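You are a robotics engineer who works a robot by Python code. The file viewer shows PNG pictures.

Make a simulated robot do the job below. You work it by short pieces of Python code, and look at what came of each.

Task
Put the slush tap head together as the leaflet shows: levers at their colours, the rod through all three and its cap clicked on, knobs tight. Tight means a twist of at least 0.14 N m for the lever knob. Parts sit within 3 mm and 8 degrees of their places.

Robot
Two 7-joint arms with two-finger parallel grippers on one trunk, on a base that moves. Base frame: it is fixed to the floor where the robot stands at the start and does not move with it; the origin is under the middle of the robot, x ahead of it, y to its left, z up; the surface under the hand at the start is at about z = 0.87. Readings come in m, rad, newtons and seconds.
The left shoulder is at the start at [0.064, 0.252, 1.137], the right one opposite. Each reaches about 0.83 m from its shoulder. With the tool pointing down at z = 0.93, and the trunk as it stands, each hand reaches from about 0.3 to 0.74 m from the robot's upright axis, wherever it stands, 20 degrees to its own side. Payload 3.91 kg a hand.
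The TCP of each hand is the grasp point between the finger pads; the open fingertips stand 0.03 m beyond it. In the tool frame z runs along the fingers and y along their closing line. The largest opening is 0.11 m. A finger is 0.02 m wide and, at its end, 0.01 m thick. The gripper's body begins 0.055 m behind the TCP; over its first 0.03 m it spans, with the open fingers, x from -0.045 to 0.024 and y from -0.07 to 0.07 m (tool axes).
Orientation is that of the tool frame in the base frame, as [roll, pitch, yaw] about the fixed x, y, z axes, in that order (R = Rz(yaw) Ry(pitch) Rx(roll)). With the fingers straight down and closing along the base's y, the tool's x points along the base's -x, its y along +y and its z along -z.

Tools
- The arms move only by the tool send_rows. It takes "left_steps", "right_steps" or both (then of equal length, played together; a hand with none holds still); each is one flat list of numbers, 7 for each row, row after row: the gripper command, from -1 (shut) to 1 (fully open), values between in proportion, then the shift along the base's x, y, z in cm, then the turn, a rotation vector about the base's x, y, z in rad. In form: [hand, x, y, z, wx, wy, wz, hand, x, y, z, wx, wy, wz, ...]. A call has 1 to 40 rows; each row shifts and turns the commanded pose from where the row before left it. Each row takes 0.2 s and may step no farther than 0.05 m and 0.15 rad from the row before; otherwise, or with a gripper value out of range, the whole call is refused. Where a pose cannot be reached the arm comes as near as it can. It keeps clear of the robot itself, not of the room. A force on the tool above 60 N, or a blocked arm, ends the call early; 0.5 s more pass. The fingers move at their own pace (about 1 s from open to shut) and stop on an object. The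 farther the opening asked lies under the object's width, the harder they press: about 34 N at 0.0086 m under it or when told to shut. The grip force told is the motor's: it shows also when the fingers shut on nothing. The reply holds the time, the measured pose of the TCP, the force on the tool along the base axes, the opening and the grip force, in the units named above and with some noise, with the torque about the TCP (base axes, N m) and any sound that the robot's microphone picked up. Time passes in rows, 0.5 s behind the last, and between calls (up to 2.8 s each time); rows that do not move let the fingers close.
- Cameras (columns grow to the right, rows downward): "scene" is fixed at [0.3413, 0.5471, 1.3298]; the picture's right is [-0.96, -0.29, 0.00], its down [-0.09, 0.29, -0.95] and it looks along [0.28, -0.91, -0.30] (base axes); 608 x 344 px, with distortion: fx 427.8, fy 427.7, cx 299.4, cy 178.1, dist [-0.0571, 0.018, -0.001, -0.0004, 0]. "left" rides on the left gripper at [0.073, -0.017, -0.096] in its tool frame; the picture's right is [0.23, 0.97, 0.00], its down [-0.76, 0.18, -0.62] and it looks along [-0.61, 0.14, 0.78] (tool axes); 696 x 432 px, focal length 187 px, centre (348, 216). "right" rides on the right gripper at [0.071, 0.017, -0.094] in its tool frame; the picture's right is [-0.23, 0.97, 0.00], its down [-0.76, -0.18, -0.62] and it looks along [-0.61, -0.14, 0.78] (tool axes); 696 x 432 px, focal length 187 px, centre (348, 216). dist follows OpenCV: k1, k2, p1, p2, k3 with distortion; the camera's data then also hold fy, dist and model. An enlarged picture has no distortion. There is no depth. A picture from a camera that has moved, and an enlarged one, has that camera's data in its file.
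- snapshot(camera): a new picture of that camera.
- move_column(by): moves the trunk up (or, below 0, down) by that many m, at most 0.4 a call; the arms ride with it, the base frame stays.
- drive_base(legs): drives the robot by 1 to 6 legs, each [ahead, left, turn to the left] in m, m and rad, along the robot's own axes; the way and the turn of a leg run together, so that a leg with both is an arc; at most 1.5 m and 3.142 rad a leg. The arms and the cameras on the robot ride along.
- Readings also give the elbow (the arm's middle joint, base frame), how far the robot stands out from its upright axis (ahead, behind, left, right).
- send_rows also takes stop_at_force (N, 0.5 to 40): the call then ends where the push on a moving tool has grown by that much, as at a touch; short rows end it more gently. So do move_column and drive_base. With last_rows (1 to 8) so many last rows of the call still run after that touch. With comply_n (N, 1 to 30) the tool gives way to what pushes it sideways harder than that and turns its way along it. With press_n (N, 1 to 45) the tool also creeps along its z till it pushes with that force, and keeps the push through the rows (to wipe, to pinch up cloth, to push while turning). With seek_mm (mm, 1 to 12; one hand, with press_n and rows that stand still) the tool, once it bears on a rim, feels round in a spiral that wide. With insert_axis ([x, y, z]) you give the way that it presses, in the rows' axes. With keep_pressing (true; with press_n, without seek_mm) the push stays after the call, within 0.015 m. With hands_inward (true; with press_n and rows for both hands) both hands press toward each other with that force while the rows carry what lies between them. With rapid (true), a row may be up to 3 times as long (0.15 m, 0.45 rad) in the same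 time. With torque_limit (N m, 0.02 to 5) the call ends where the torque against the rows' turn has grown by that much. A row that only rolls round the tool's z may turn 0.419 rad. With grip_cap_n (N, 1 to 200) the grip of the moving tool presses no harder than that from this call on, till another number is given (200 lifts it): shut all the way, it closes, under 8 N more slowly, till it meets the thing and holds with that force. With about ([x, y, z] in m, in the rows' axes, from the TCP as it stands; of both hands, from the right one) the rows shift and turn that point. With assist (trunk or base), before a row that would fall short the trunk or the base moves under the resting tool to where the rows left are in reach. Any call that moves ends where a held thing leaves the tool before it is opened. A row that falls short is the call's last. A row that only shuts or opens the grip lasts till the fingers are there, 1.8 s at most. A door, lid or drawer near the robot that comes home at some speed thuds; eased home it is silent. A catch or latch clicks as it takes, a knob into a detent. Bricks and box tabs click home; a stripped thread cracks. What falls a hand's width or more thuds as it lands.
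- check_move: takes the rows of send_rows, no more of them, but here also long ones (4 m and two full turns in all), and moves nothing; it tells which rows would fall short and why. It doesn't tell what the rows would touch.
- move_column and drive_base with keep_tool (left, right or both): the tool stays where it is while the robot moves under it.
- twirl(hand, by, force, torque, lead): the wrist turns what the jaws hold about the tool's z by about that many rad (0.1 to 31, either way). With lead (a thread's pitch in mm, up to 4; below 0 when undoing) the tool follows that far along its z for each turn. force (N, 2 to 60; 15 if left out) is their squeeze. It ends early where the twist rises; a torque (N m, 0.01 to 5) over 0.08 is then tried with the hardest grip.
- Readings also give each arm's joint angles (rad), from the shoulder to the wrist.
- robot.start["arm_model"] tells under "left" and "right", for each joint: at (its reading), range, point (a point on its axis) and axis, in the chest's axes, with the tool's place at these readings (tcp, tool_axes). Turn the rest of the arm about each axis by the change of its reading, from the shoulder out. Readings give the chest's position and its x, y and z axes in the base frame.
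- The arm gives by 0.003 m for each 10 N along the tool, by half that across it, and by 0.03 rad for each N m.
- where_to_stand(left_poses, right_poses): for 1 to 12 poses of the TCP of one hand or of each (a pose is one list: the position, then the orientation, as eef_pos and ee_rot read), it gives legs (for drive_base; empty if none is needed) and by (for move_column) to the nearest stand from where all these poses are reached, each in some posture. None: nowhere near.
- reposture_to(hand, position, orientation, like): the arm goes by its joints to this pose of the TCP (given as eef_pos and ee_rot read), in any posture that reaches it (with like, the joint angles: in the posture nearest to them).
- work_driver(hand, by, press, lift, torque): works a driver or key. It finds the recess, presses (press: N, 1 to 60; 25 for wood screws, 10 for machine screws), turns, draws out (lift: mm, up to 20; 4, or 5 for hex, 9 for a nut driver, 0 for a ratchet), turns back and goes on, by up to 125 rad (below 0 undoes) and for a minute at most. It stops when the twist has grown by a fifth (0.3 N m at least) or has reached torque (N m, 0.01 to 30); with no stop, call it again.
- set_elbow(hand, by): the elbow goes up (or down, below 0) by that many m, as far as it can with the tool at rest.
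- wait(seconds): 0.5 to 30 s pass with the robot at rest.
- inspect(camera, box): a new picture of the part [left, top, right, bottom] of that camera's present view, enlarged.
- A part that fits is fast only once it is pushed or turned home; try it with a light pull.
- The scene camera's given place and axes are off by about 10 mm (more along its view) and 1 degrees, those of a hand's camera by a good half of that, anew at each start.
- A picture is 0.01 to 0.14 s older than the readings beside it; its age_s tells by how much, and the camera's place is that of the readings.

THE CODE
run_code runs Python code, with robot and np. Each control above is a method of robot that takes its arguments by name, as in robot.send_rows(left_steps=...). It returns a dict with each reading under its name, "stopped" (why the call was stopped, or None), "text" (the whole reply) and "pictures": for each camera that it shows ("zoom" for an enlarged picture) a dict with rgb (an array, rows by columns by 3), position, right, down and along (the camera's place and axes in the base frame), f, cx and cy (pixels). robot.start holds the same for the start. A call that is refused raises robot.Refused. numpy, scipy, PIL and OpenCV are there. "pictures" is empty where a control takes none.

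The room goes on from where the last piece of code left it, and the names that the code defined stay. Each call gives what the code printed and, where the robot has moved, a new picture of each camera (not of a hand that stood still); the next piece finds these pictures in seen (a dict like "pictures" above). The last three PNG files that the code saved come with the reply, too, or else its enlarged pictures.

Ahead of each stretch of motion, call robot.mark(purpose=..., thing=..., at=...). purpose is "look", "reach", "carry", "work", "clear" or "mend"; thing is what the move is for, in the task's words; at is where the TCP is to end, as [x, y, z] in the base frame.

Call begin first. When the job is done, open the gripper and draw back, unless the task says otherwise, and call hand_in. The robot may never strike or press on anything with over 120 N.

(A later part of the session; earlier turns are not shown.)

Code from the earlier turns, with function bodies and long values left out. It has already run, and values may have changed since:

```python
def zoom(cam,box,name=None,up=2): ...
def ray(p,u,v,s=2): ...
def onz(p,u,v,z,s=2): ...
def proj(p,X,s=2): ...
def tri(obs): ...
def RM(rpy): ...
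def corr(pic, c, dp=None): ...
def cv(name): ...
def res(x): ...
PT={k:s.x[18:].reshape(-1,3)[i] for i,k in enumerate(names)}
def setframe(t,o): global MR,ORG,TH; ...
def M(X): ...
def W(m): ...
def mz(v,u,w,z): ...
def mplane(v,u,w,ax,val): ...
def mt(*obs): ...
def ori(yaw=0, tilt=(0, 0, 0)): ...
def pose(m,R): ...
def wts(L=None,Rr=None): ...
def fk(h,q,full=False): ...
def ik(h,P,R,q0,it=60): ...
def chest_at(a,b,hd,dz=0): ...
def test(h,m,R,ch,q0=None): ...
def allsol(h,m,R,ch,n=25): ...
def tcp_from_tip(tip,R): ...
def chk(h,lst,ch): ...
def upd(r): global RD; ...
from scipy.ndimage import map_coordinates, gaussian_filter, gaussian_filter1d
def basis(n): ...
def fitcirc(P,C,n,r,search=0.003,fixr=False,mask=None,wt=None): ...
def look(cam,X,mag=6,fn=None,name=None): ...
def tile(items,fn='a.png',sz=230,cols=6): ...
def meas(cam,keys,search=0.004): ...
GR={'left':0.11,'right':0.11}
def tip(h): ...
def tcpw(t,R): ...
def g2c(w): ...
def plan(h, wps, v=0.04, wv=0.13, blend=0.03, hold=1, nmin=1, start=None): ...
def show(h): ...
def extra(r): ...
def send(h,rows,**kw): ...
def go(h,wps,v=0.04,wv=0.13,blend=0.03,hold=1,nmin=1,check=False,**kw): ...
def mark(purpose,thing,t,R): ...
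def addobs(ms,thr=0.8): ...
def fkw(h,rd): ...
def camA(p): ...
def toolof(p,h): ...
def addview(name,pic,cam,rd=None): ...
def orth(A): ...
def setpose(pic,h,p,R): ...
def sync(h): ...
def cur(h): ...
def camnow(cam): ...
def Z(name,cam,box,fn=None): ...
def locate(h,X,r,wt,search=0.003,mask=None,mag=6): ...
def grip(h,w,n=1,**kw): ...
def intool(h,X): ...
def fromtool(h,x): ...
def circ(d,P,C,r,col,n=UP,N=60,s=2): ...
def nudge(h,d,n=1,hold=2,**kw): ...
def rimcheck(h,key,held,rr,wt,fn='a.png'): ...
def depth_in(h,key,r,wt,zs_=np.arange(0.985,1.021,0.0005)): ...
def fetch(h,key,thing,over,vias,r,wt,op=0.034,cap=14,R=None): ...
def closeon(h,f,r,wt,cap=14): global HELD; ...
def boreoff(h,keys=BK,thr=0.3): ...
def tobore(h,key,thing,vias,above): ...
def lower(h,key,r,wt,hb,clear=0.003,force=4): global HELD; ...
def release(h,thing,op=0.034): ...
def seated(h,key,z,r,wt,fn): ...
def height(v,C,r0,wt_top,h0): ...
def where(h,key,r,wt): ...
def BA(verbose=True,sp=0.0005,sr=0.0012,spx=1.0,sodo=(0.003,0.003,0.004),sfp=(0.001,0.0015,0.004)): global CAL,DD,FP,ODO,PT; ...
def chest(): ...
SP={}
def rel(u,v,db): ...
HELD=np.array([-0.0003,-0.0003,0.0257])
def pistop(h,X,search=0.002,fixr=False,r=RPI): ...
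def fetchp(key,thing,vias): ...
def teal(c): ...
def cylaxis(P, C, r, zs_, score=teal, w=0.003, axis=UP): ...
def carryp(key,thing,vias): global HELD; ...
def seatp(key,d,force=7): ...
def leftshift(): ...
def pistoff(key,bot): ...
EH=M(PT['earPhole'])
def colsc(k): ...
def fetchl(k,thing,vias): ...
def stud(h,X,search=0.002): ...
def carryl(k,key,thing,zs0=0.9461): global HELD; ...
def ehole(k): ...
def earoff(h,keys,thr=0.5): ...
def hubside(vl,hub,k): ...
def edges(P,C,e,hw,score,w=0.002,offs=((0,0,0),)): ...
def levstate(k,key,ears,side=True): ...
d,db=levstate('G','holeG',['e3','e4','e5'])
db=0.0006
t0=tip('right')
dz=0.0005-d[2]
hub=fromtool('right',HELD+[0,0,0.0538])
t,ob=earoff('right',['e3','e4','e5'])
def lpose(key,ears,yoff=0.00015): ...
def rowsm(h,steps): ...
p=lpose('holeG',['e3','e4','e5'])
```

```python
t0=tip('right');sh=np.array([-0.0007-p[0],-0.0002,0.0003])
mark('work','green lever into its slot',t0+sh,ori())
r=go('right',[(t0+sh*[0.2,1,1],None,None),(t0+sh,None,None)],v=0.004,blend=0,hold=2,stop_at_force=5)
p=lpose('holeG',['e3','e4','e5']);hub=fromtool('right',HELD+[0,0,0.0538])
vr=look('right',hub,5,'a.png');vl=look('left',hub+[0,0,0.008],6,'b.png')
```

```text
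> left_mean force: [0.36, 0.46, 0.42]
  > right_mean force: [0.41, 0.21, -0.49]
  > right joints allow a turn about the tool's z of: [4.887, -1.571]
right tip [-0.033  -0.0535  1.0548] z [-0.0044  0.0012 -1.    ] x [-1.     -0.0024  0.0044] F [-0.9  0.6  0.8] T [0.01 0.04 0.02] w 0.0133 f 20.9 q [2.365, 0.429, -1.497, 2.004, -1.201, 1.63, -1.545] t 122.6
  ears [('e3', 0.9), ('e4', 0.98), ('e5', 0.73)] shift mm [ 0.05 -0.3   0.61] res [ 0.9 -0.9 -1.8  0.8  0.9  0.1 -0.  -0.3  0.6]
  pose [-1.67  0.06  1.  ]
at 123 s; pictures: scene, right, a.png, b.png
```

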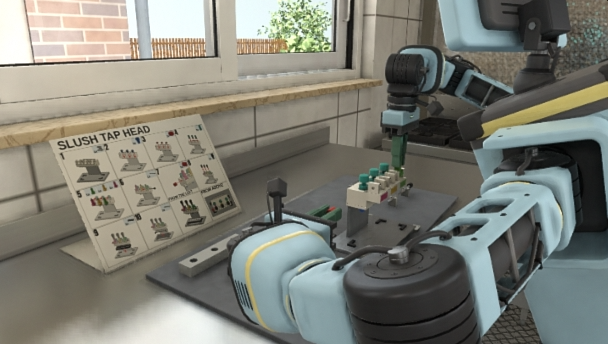

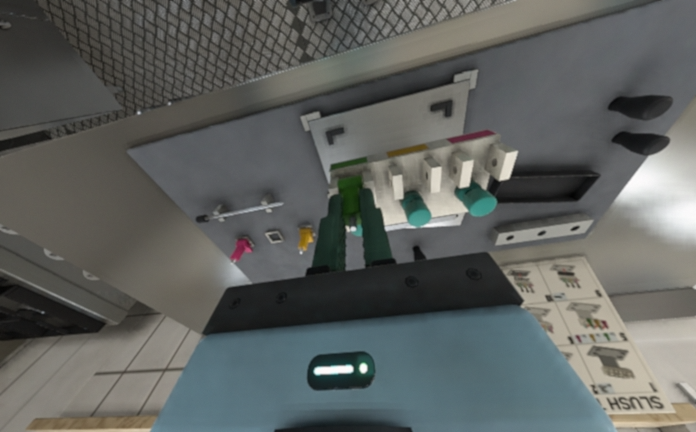

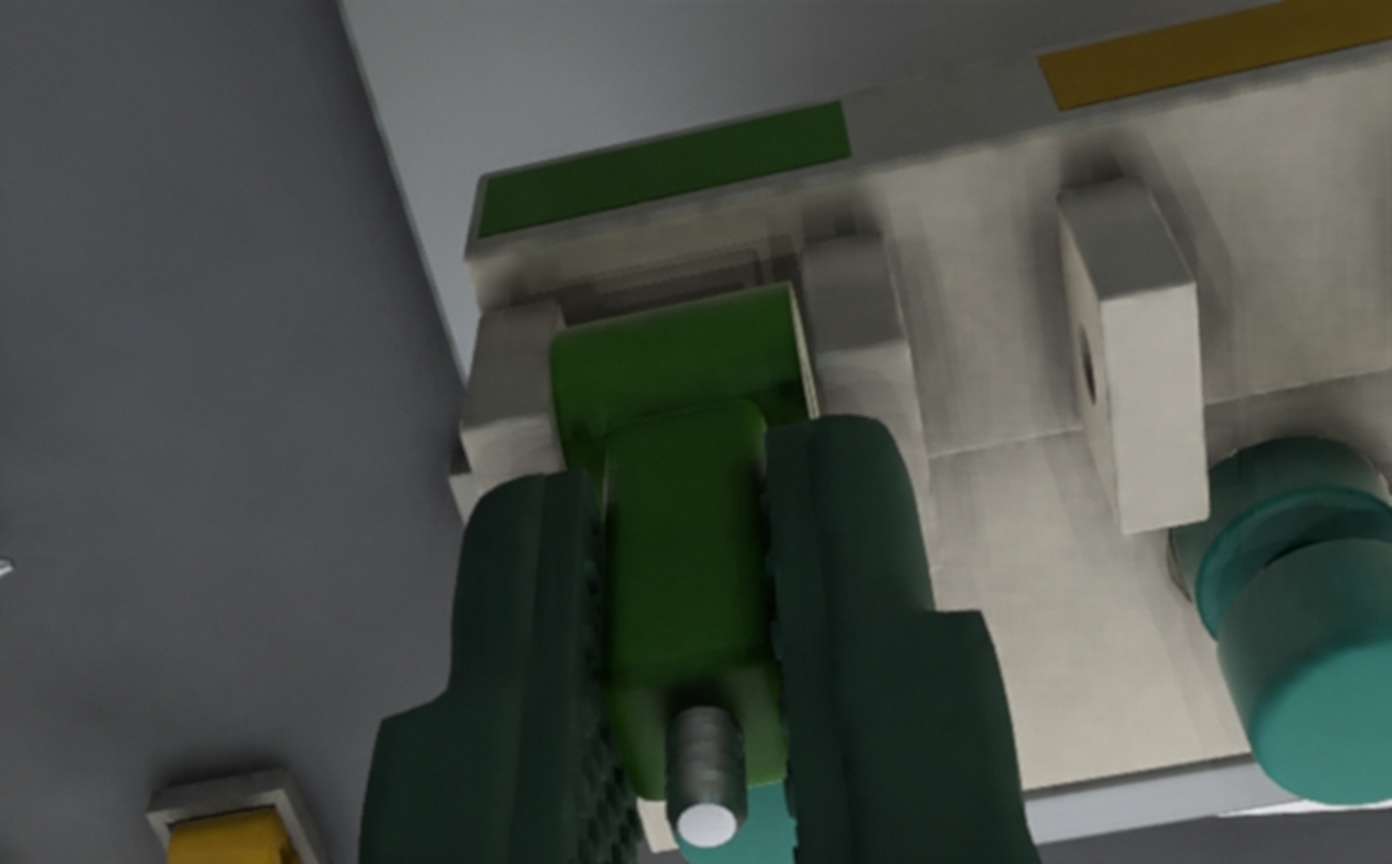

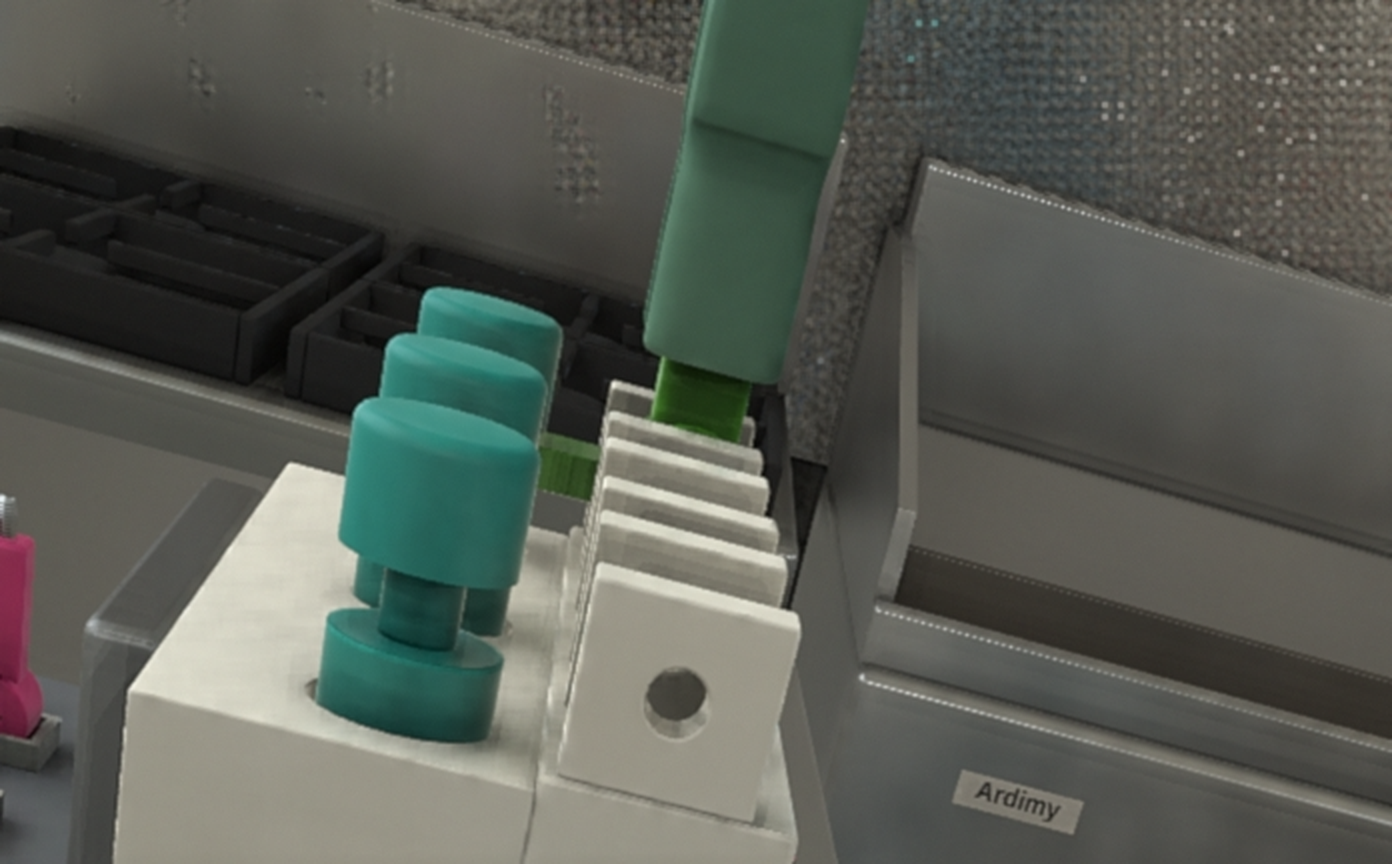

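```python
r=nudge('right',(0.0005,0,-0.0006),hold=1)
p=lpose('holeG',['e3','e4','e5'])
release('right','green lever',0.028)
hub=W([EH[0],M(PT['holeG'])[1],EH[2]])
vr=look('right',hub,5,'a.png');vl=look('left',hub+[0,0,0.008],6,'b.png')
```

```text
> right joints allow a turn about the tool's z of: [4.887, -1.571]
right tip [-0.0332 -0.0536  1.0555] z [-0.0043  0.0009 -1.    ] x [-1.     -0.002   0.0043] F [-0.3  0.2  0.3] T [0.   0.   0.01] w 0.0133 f 21.7 q [2.365, 0.426, -1.499, 2.0, -1.203, 1.63, -1.546] t 123.1
  ears [('e3', 0.77), ('e4', 0.91), ('e5', 0.72)] shift mm [-0.57 -0.61  0.88] res [ 0.3 -3.3 -0.9  2.3  0.6  0.9 -0.7 -0.4  0.9]
  pose [-1.27  0.26  1.45]
  > left_mean force: [-0.15, -0.12, 0.06]
  > right_mean force: [0.09, 0.24, -0.05]
  > right joints allow a turn about the tool's z of: [4.887, -1.571]
right tip [-0.033  -0.0535  1.0548] z [ 0.0004 -0.0076 -1.    ] x [-1.     -0.0021 -0.0003] F [-0.1 -0.1  0.3] T [ 0.01 -0.03  0.01] w 0.0283 f 0.1 q [2.368, 0.421, -1.501, 2.0, -1.204, 1.635, -1.543] t 123.7
at 124 s; pictures: scene, right, a.png, b.png
```

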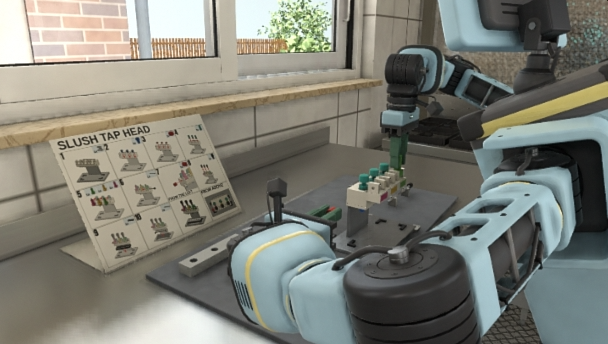

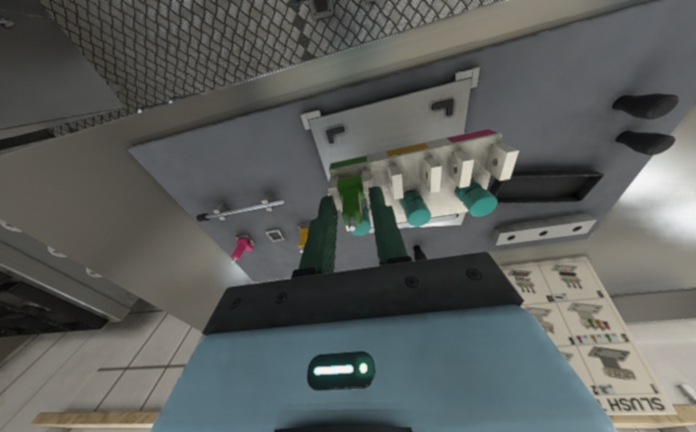

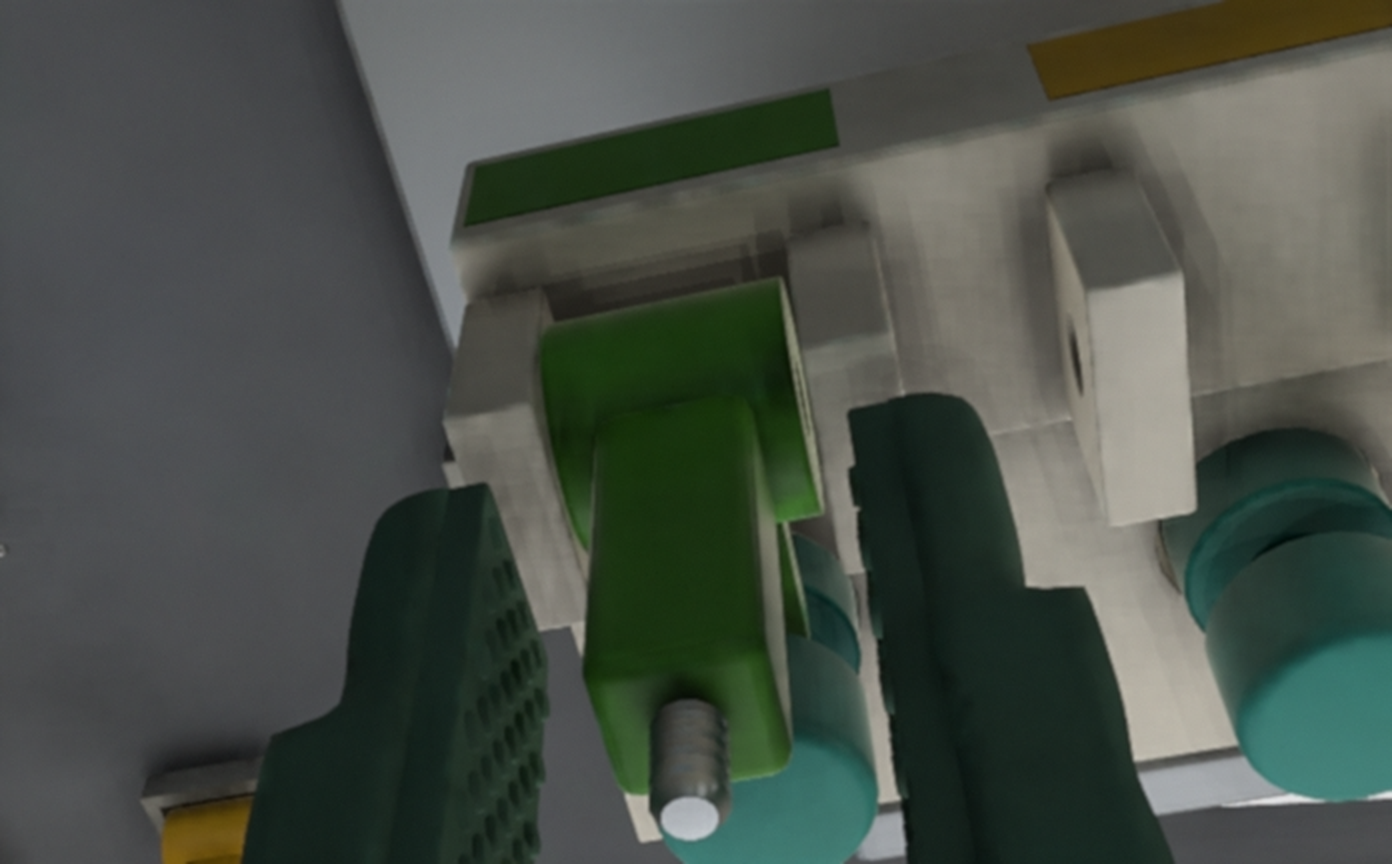

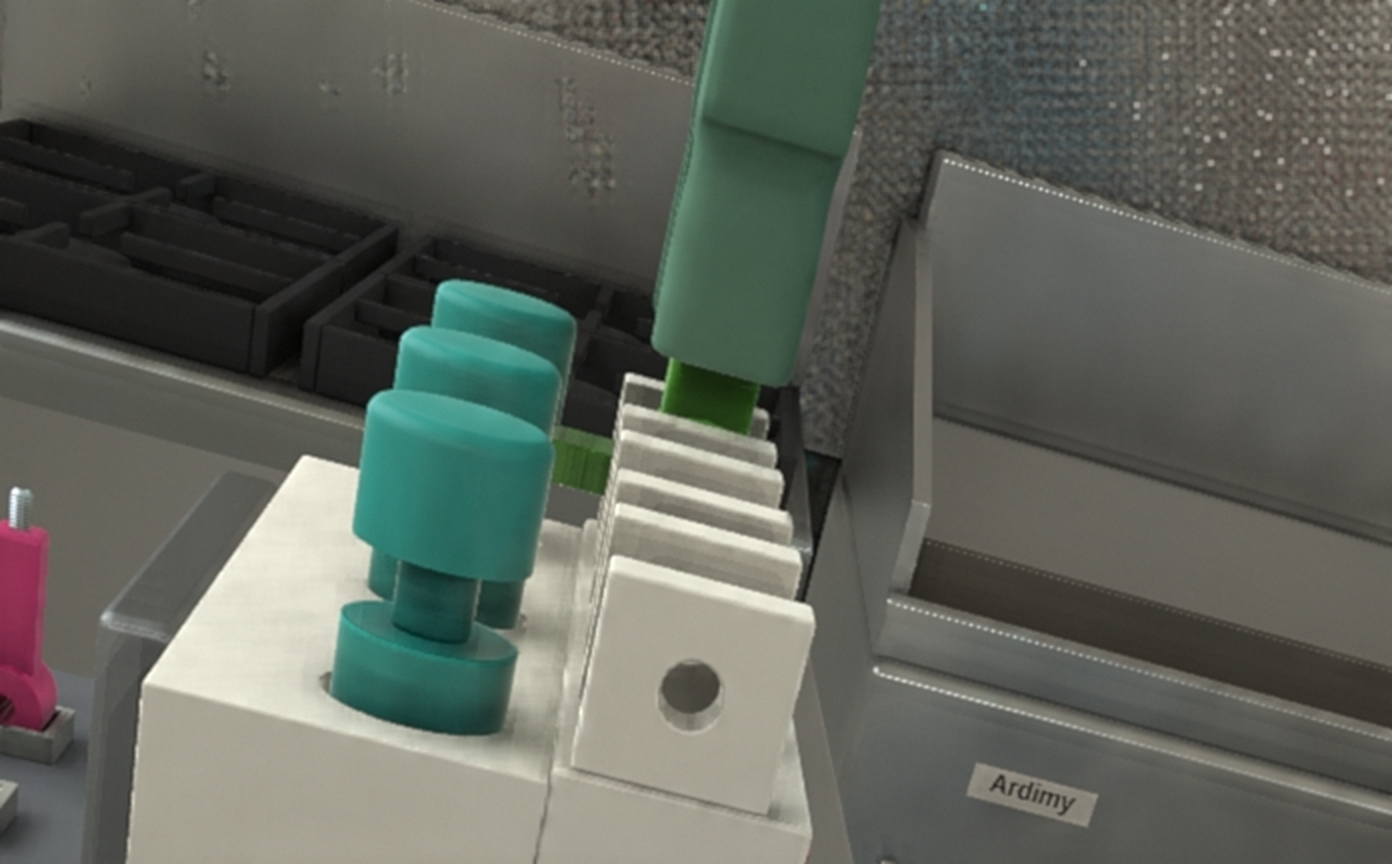

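```python
t0=tip('right')
v=fetchl('Y','yellow lever',[(t0+[0,0,0.03],None,0.028),(t0+[0.002,-0.002,0.06],None,0.028),((0.09,-0.15,1.09),None,0.03)])
def levside(k,key,hs=(0.016,0.026,0.04),fn='b.png'):
    hub=W([EH[0],M(PT[key])[1],EH[2]]);t,inl=leftshift();vl=look('left',hub+[0,0,0.02],6,fn);P=cv(vl)
    # the stalk's near face, seen from the side
    e=edges(P,hub+t,MR[:,0],0.007,colsc(k),w=0.004,offs=[(0,0.006,z) for z in hs]);print(k,'stalk edges',np.round(e*1000,2).tolist(),'mid',np.round(e.mean(1)*1000,2));return e
e=levside('G','holeG')
```

```text
> right joints allow a turn about the tool's z of: [5.061, -0.698]
right tip [ 0.1324 -0.1889  0.9121] z [ 0.0006  0.0028 -1.    ] x [-1.     -0.003  -0.0006] F [-0.2 -1.1 -0.1] T [ 0.   -0.04  0.02] w 0.0292 f 0.0 q [2.063, 0.648, -1.639, 1.621, -1.546, 1.518, -2.171] t 126.5
G stalk edges [[-8.18, 6.65], [-8.0, 6.04], [-7.86, 6.09]] mid [-0.77 -0.98 -0.88]
at 127 s; pictures: scene, right, left, a.png, b.png
```

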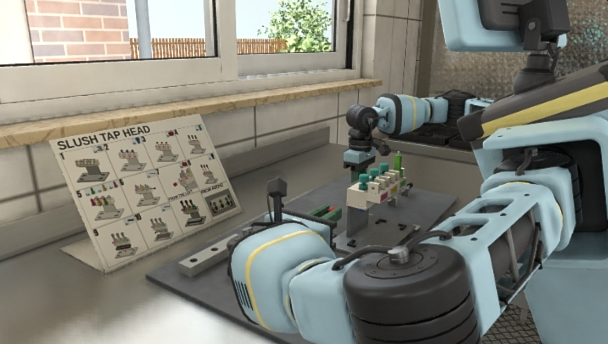

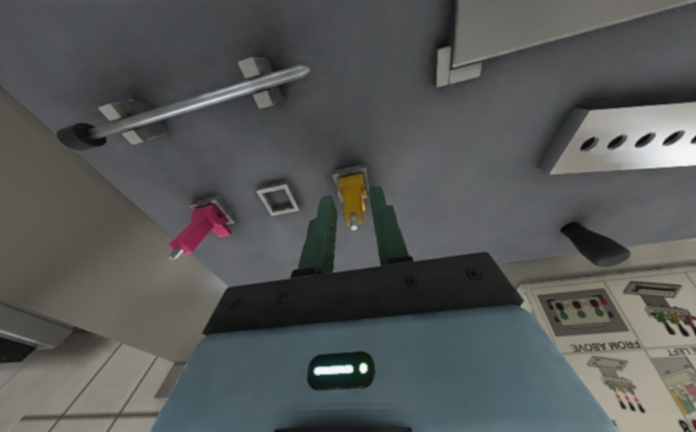

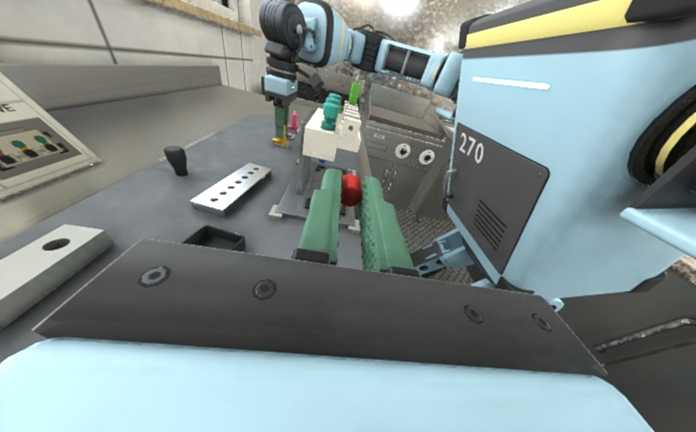

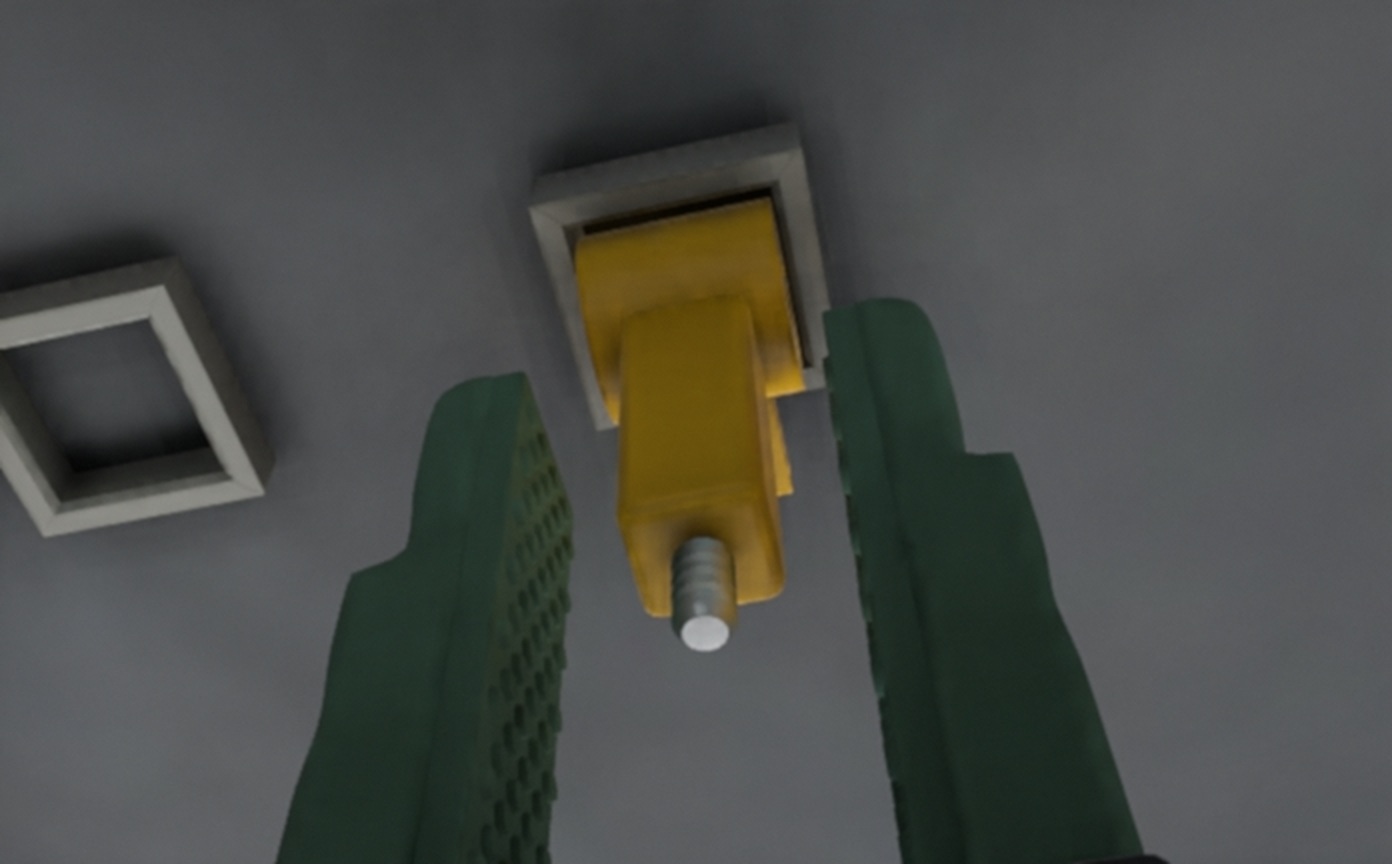

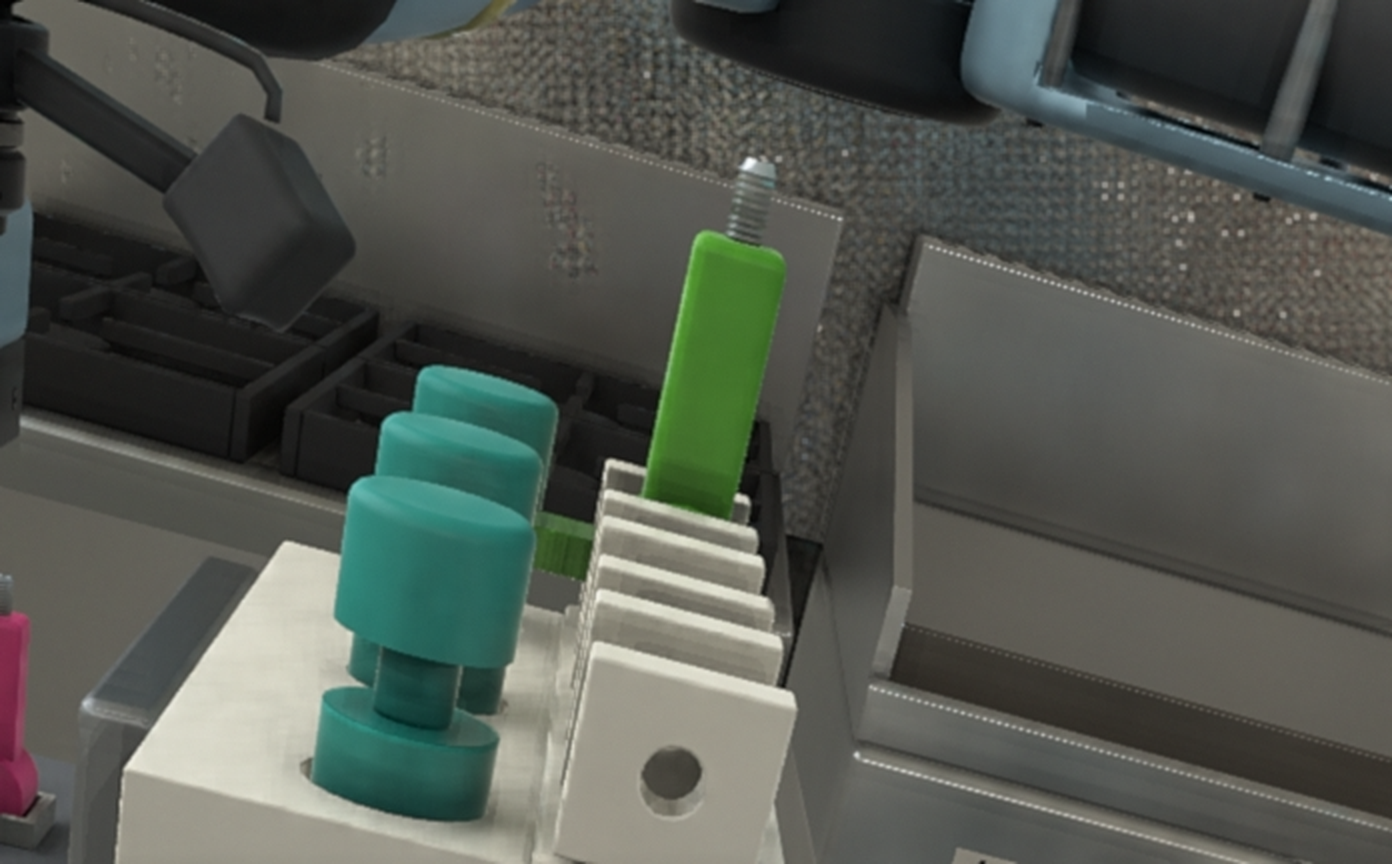

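```python
def carryl(k,key,thing,zs0=0.9473):
    global HELD
    grip('right',0.0,1,grip_cap_n=25)
    f=stud('right',W([SP[k][0],SP[k][1],zs0]));HELD=intool('right',f['C']);print('HELD',HELD)
    hx=(MR.T@ori())@(HELD+[0,0,0.0538-0.03]);t0=tip('right')
    goal=np.array([EH[0],M(PT[key])[1],EH[2]])-hx
    mark('carry',thing,goal,ori())
    pre=goal+[-0.028,0,0.0012]
    rows,g=plan('right',[(t0+[0,0,0.06],None,None),((0.09,pre[1]-0.035,1.095),None,None),((0.03,pre[1],1.108),ori(),None),(pre+[-0.008,0,0.055],ori(),None),(pre+[-0.008,0,0],ori(),None)],blend=0.012,hold=0)
    rows=np.vstack([rows,rowsm('right',[(3,0,0),(3,0,0),(2,0,0),(0,0,0)])]);send('right',rows)
d=None
carryl('Y','holeY','yellow lever to the middle slot')
d,db=levstate('Y','holeY',['e5','e6','e2p'])
```

```text
> left_mean force: [0.23, -0.12, -0.15]
  > right_mean force: [0.21, 0.12, -0.09]
  > right joints allow a turn about the tool's z of: [5.061, -0.698]
right tip [ 0.1325 -0.1887  0.9122] z [ 0.0009  0.0031 -1.    ] x [-1.     -0.003  -0.0009] F [0.3 0.4 0.3] T [ 0.02  0.01 -0.01] w 0.0133 f 22.2 q [2.063, 0.648, -1.639, 1.621, -1.548, 1.517, -2.171] t 127.6
  stud [ 0.1312 -0.1894  0.9473] r 2.03 inl 1.00
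HELD [ 0.0013 -0.0005 -0.0052]
  > right joints allow a turn about the tool's z of: [4.712, -1.571]
right tip [-0.0591  0.0028  1.0535] z [ 0.001   0.0025 -1.    ] x [-1.     -0.0025 -0.001 ] F [ 0.   0.2 -0.3] T [-0.01 -0.   -0.01] w 0.0132 f 21.6 q [2.368, 0.257, -1.47, 1.96, -1.203, 1.613, -1.415] t 131.3
  hub - ear hole (mm): a -28.75 z 0.25 r 10.95 inl 0.42
  ears [('e5', 0.88), ('e6', 0.93)] shift mm [-0.73 -0.36  0.83] res [ 0.6  0.1 -0.6 -0.1 -0.8 -0.1  0.8]
  edges [[-10.39, 11.65], [-10.38, 11.48], [-10.38, 11.63]] b offset 1.68 pose a,z [-27.63  -0.52]
at 131 s; pictures: scene, right, b.png, a.png
```

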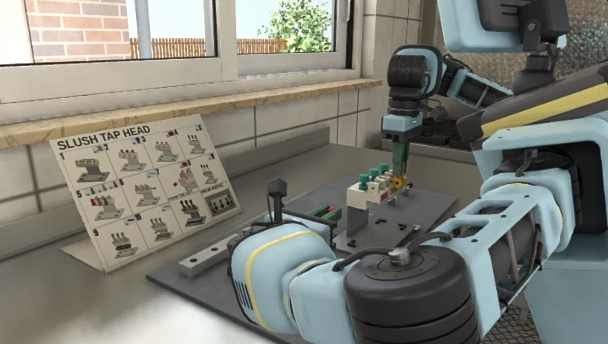

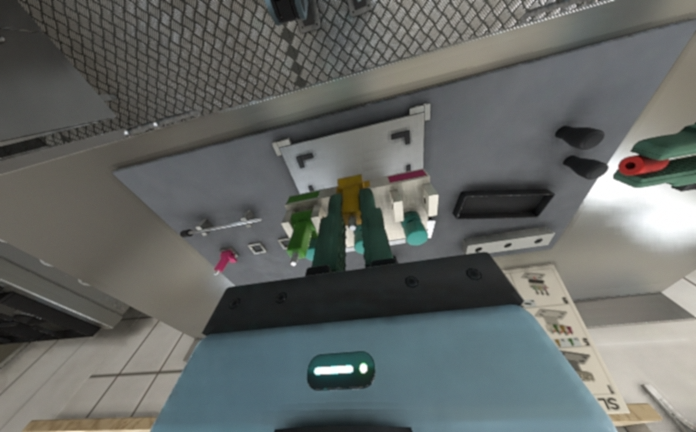

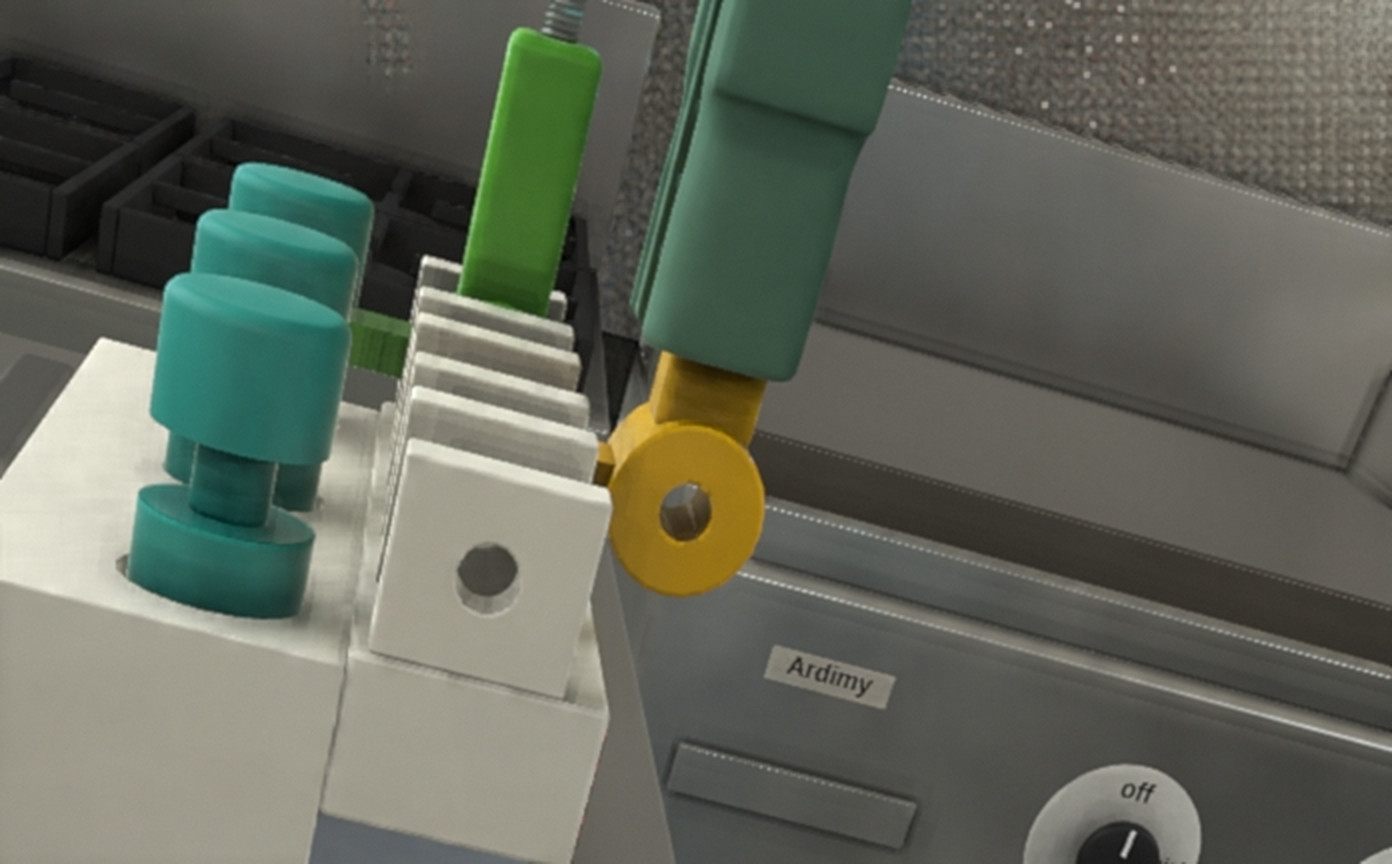

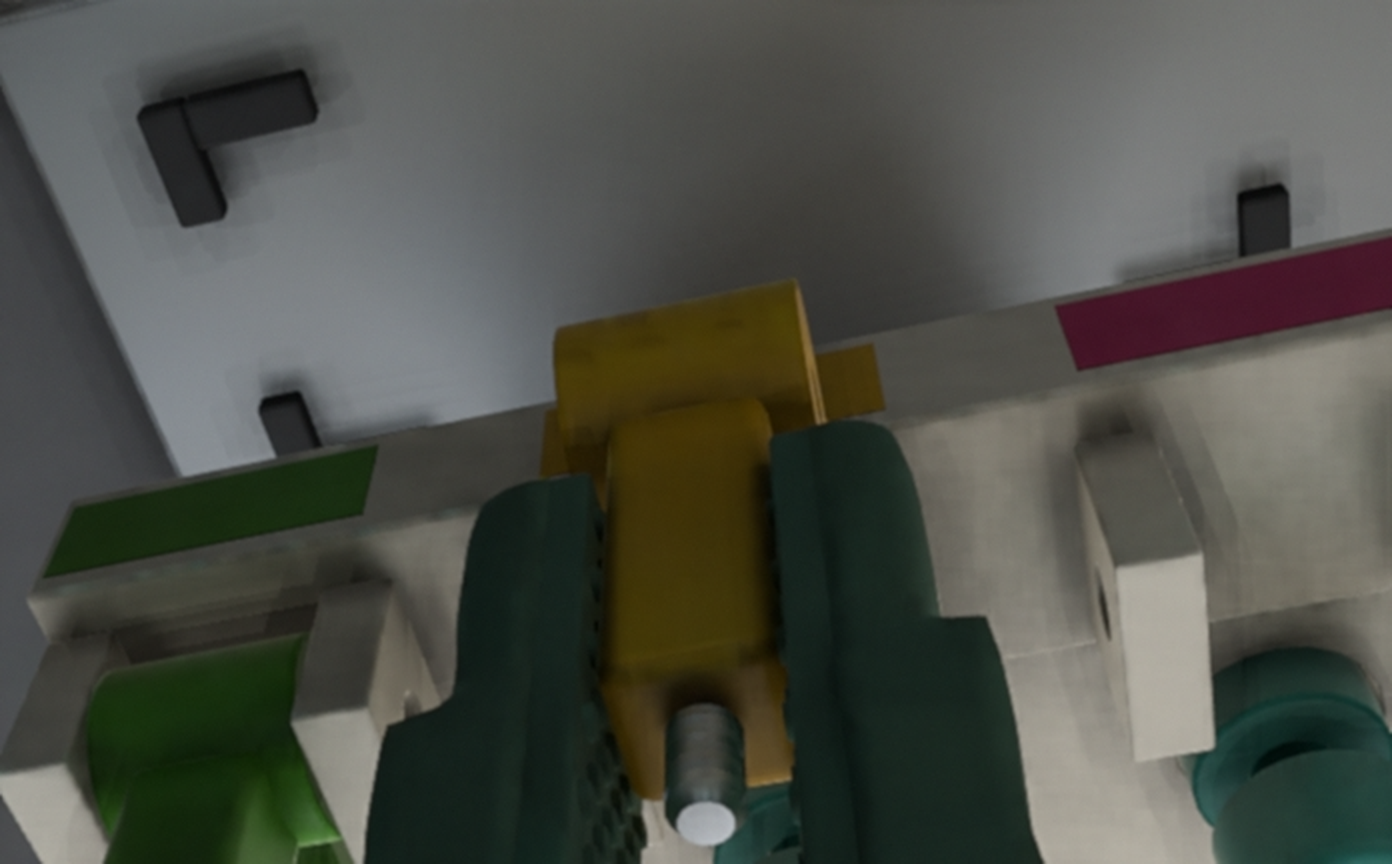

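```python
LB={'G':-0.055,'Y':0.0,'P':0.055}
def edge1(P,C,e,score,w=0.003):
    img=gaussian_filter(P['rgb'].astype(float),(0.7,0.7,0));ts=np.linspace(-w,w,121);uv=proj(P,C+ts[:,None]*e,1)-0.5
    c=np.stack([map_coordinates(img[...,k],[uv[:,1],uv[:,0]],order=1,mode='nearest') for k in range(3)],-1)
    g=-gaussian_filter1d(score(c),3,order=1,mode='nearest');wg=np.clip(g-0.5*g.max(),0,None)+1e-12;return (wg@ts)/wg.sum()
def labels(h,lst):
    out=[]
    for k,sg in lst:
        C=W([-0.049,M(PT['holeY'])[1]+LB[k]+sg*0.018,1.0115]);v=look(h,C,6);out.append(sg*edge1(cv(v),C,sg*MR[:,1],colsc(k)))
    print('  labels',lst,np.round(np.array(out)*1000,2));return np.array(out)
lo=labels('right',[('G',1),('Y',1),('P',-1),('G',-1),('P',1)])
hub=fromtool('right',HELD+[0,0,0.0538]);print(M(hub)[1]-M(PT['holeY'])[1])
```

```text
labels [('G', 1), ('Y', 1), ('P', -1), ('G', -1), ('P', 1)] [-0.68  0.09  0.64 -0.85  0.93]
0.0006882627079533563
at 131 s; pictures: 487_zoom.png, 488_zoom.png, 489_zoom.png
```

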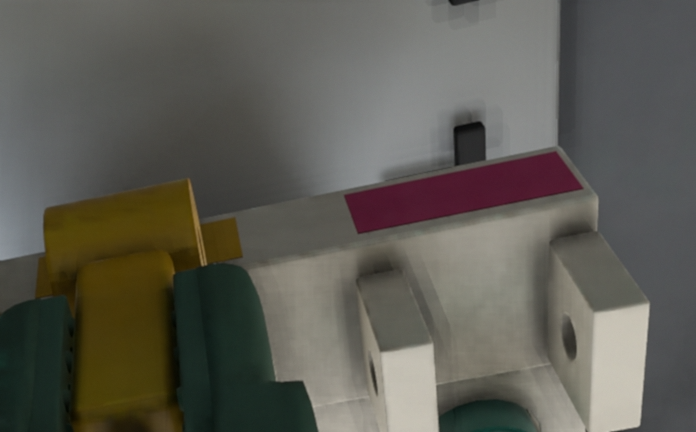

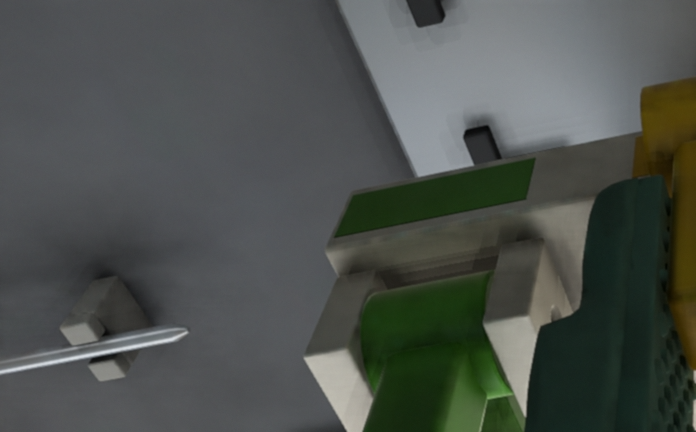

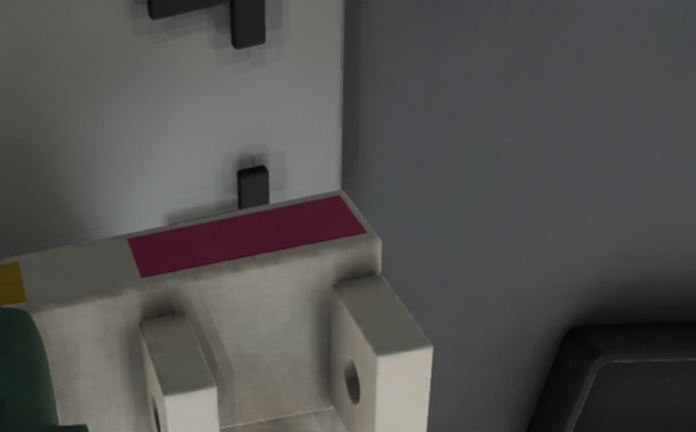

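```python
def slide(k,key,d,cb,thing):
    t0=tip('right');dz=(0.0006-d[2])*1000;L=(-0.0002-d[0])*1000
    mark('work',thing,t0+np.array([L,cb,dz])/1000,ori())
    st=[(1.0,cb*0.6,dz*0.5),(1.5,cb*0.4,dz*0.5),(1.5,0,0),(1.5,0,0),(1.5,0,0),(2.5,0,0)];rest=L-9.5
    st+=[(rest*w,0,0) for w in (0.2,0.24,0.24,0.2,0.12)]+[(0,0,0)]*2
    r=send('right',rowsm('right',st),stop_at_force=5)
    print('moved',np.round((tip('right')-t0)*1000,2),'of',round(L,2));return r
r=slide('Y','holeY',d,-0.6,'yellow lever into its slot')
e=levside('Y','holeY',hs=(0.0135,0.015))
hub=fromtool('right',HELD+[0,0,0.0538]);vr=look('right',hub,5,'a.png')
```

```text
> left_mean force: [-0.31, -0.07, 0.06]
  > right_mean force: [0.46, -0.17, -0.23]
  > right joints allow a turn about the tool's z of: [4.887, -1.571]
right tip [-0.0297  0.0018  1.0545] z [ 0.0005  0.0031 -1.    ] x [-1.     -0.0025 -0.0005] F [-0.6 -0.1  0. ] T [-0.01 -0.01  0.04] w 0.0132 f 21.3 q [2.351, 0.26, -1.492, 1.876, -1.227, 1.625, -1.506] t 134.1
moved [29.36 -0.98  1.01] of 28.55
Y stalk edges [[-6.21, 7.26], [-6.23, 7.18]] mid [0.53 0.48]
at 134 s; pictures: scene, right, left, b.png, a.png
```

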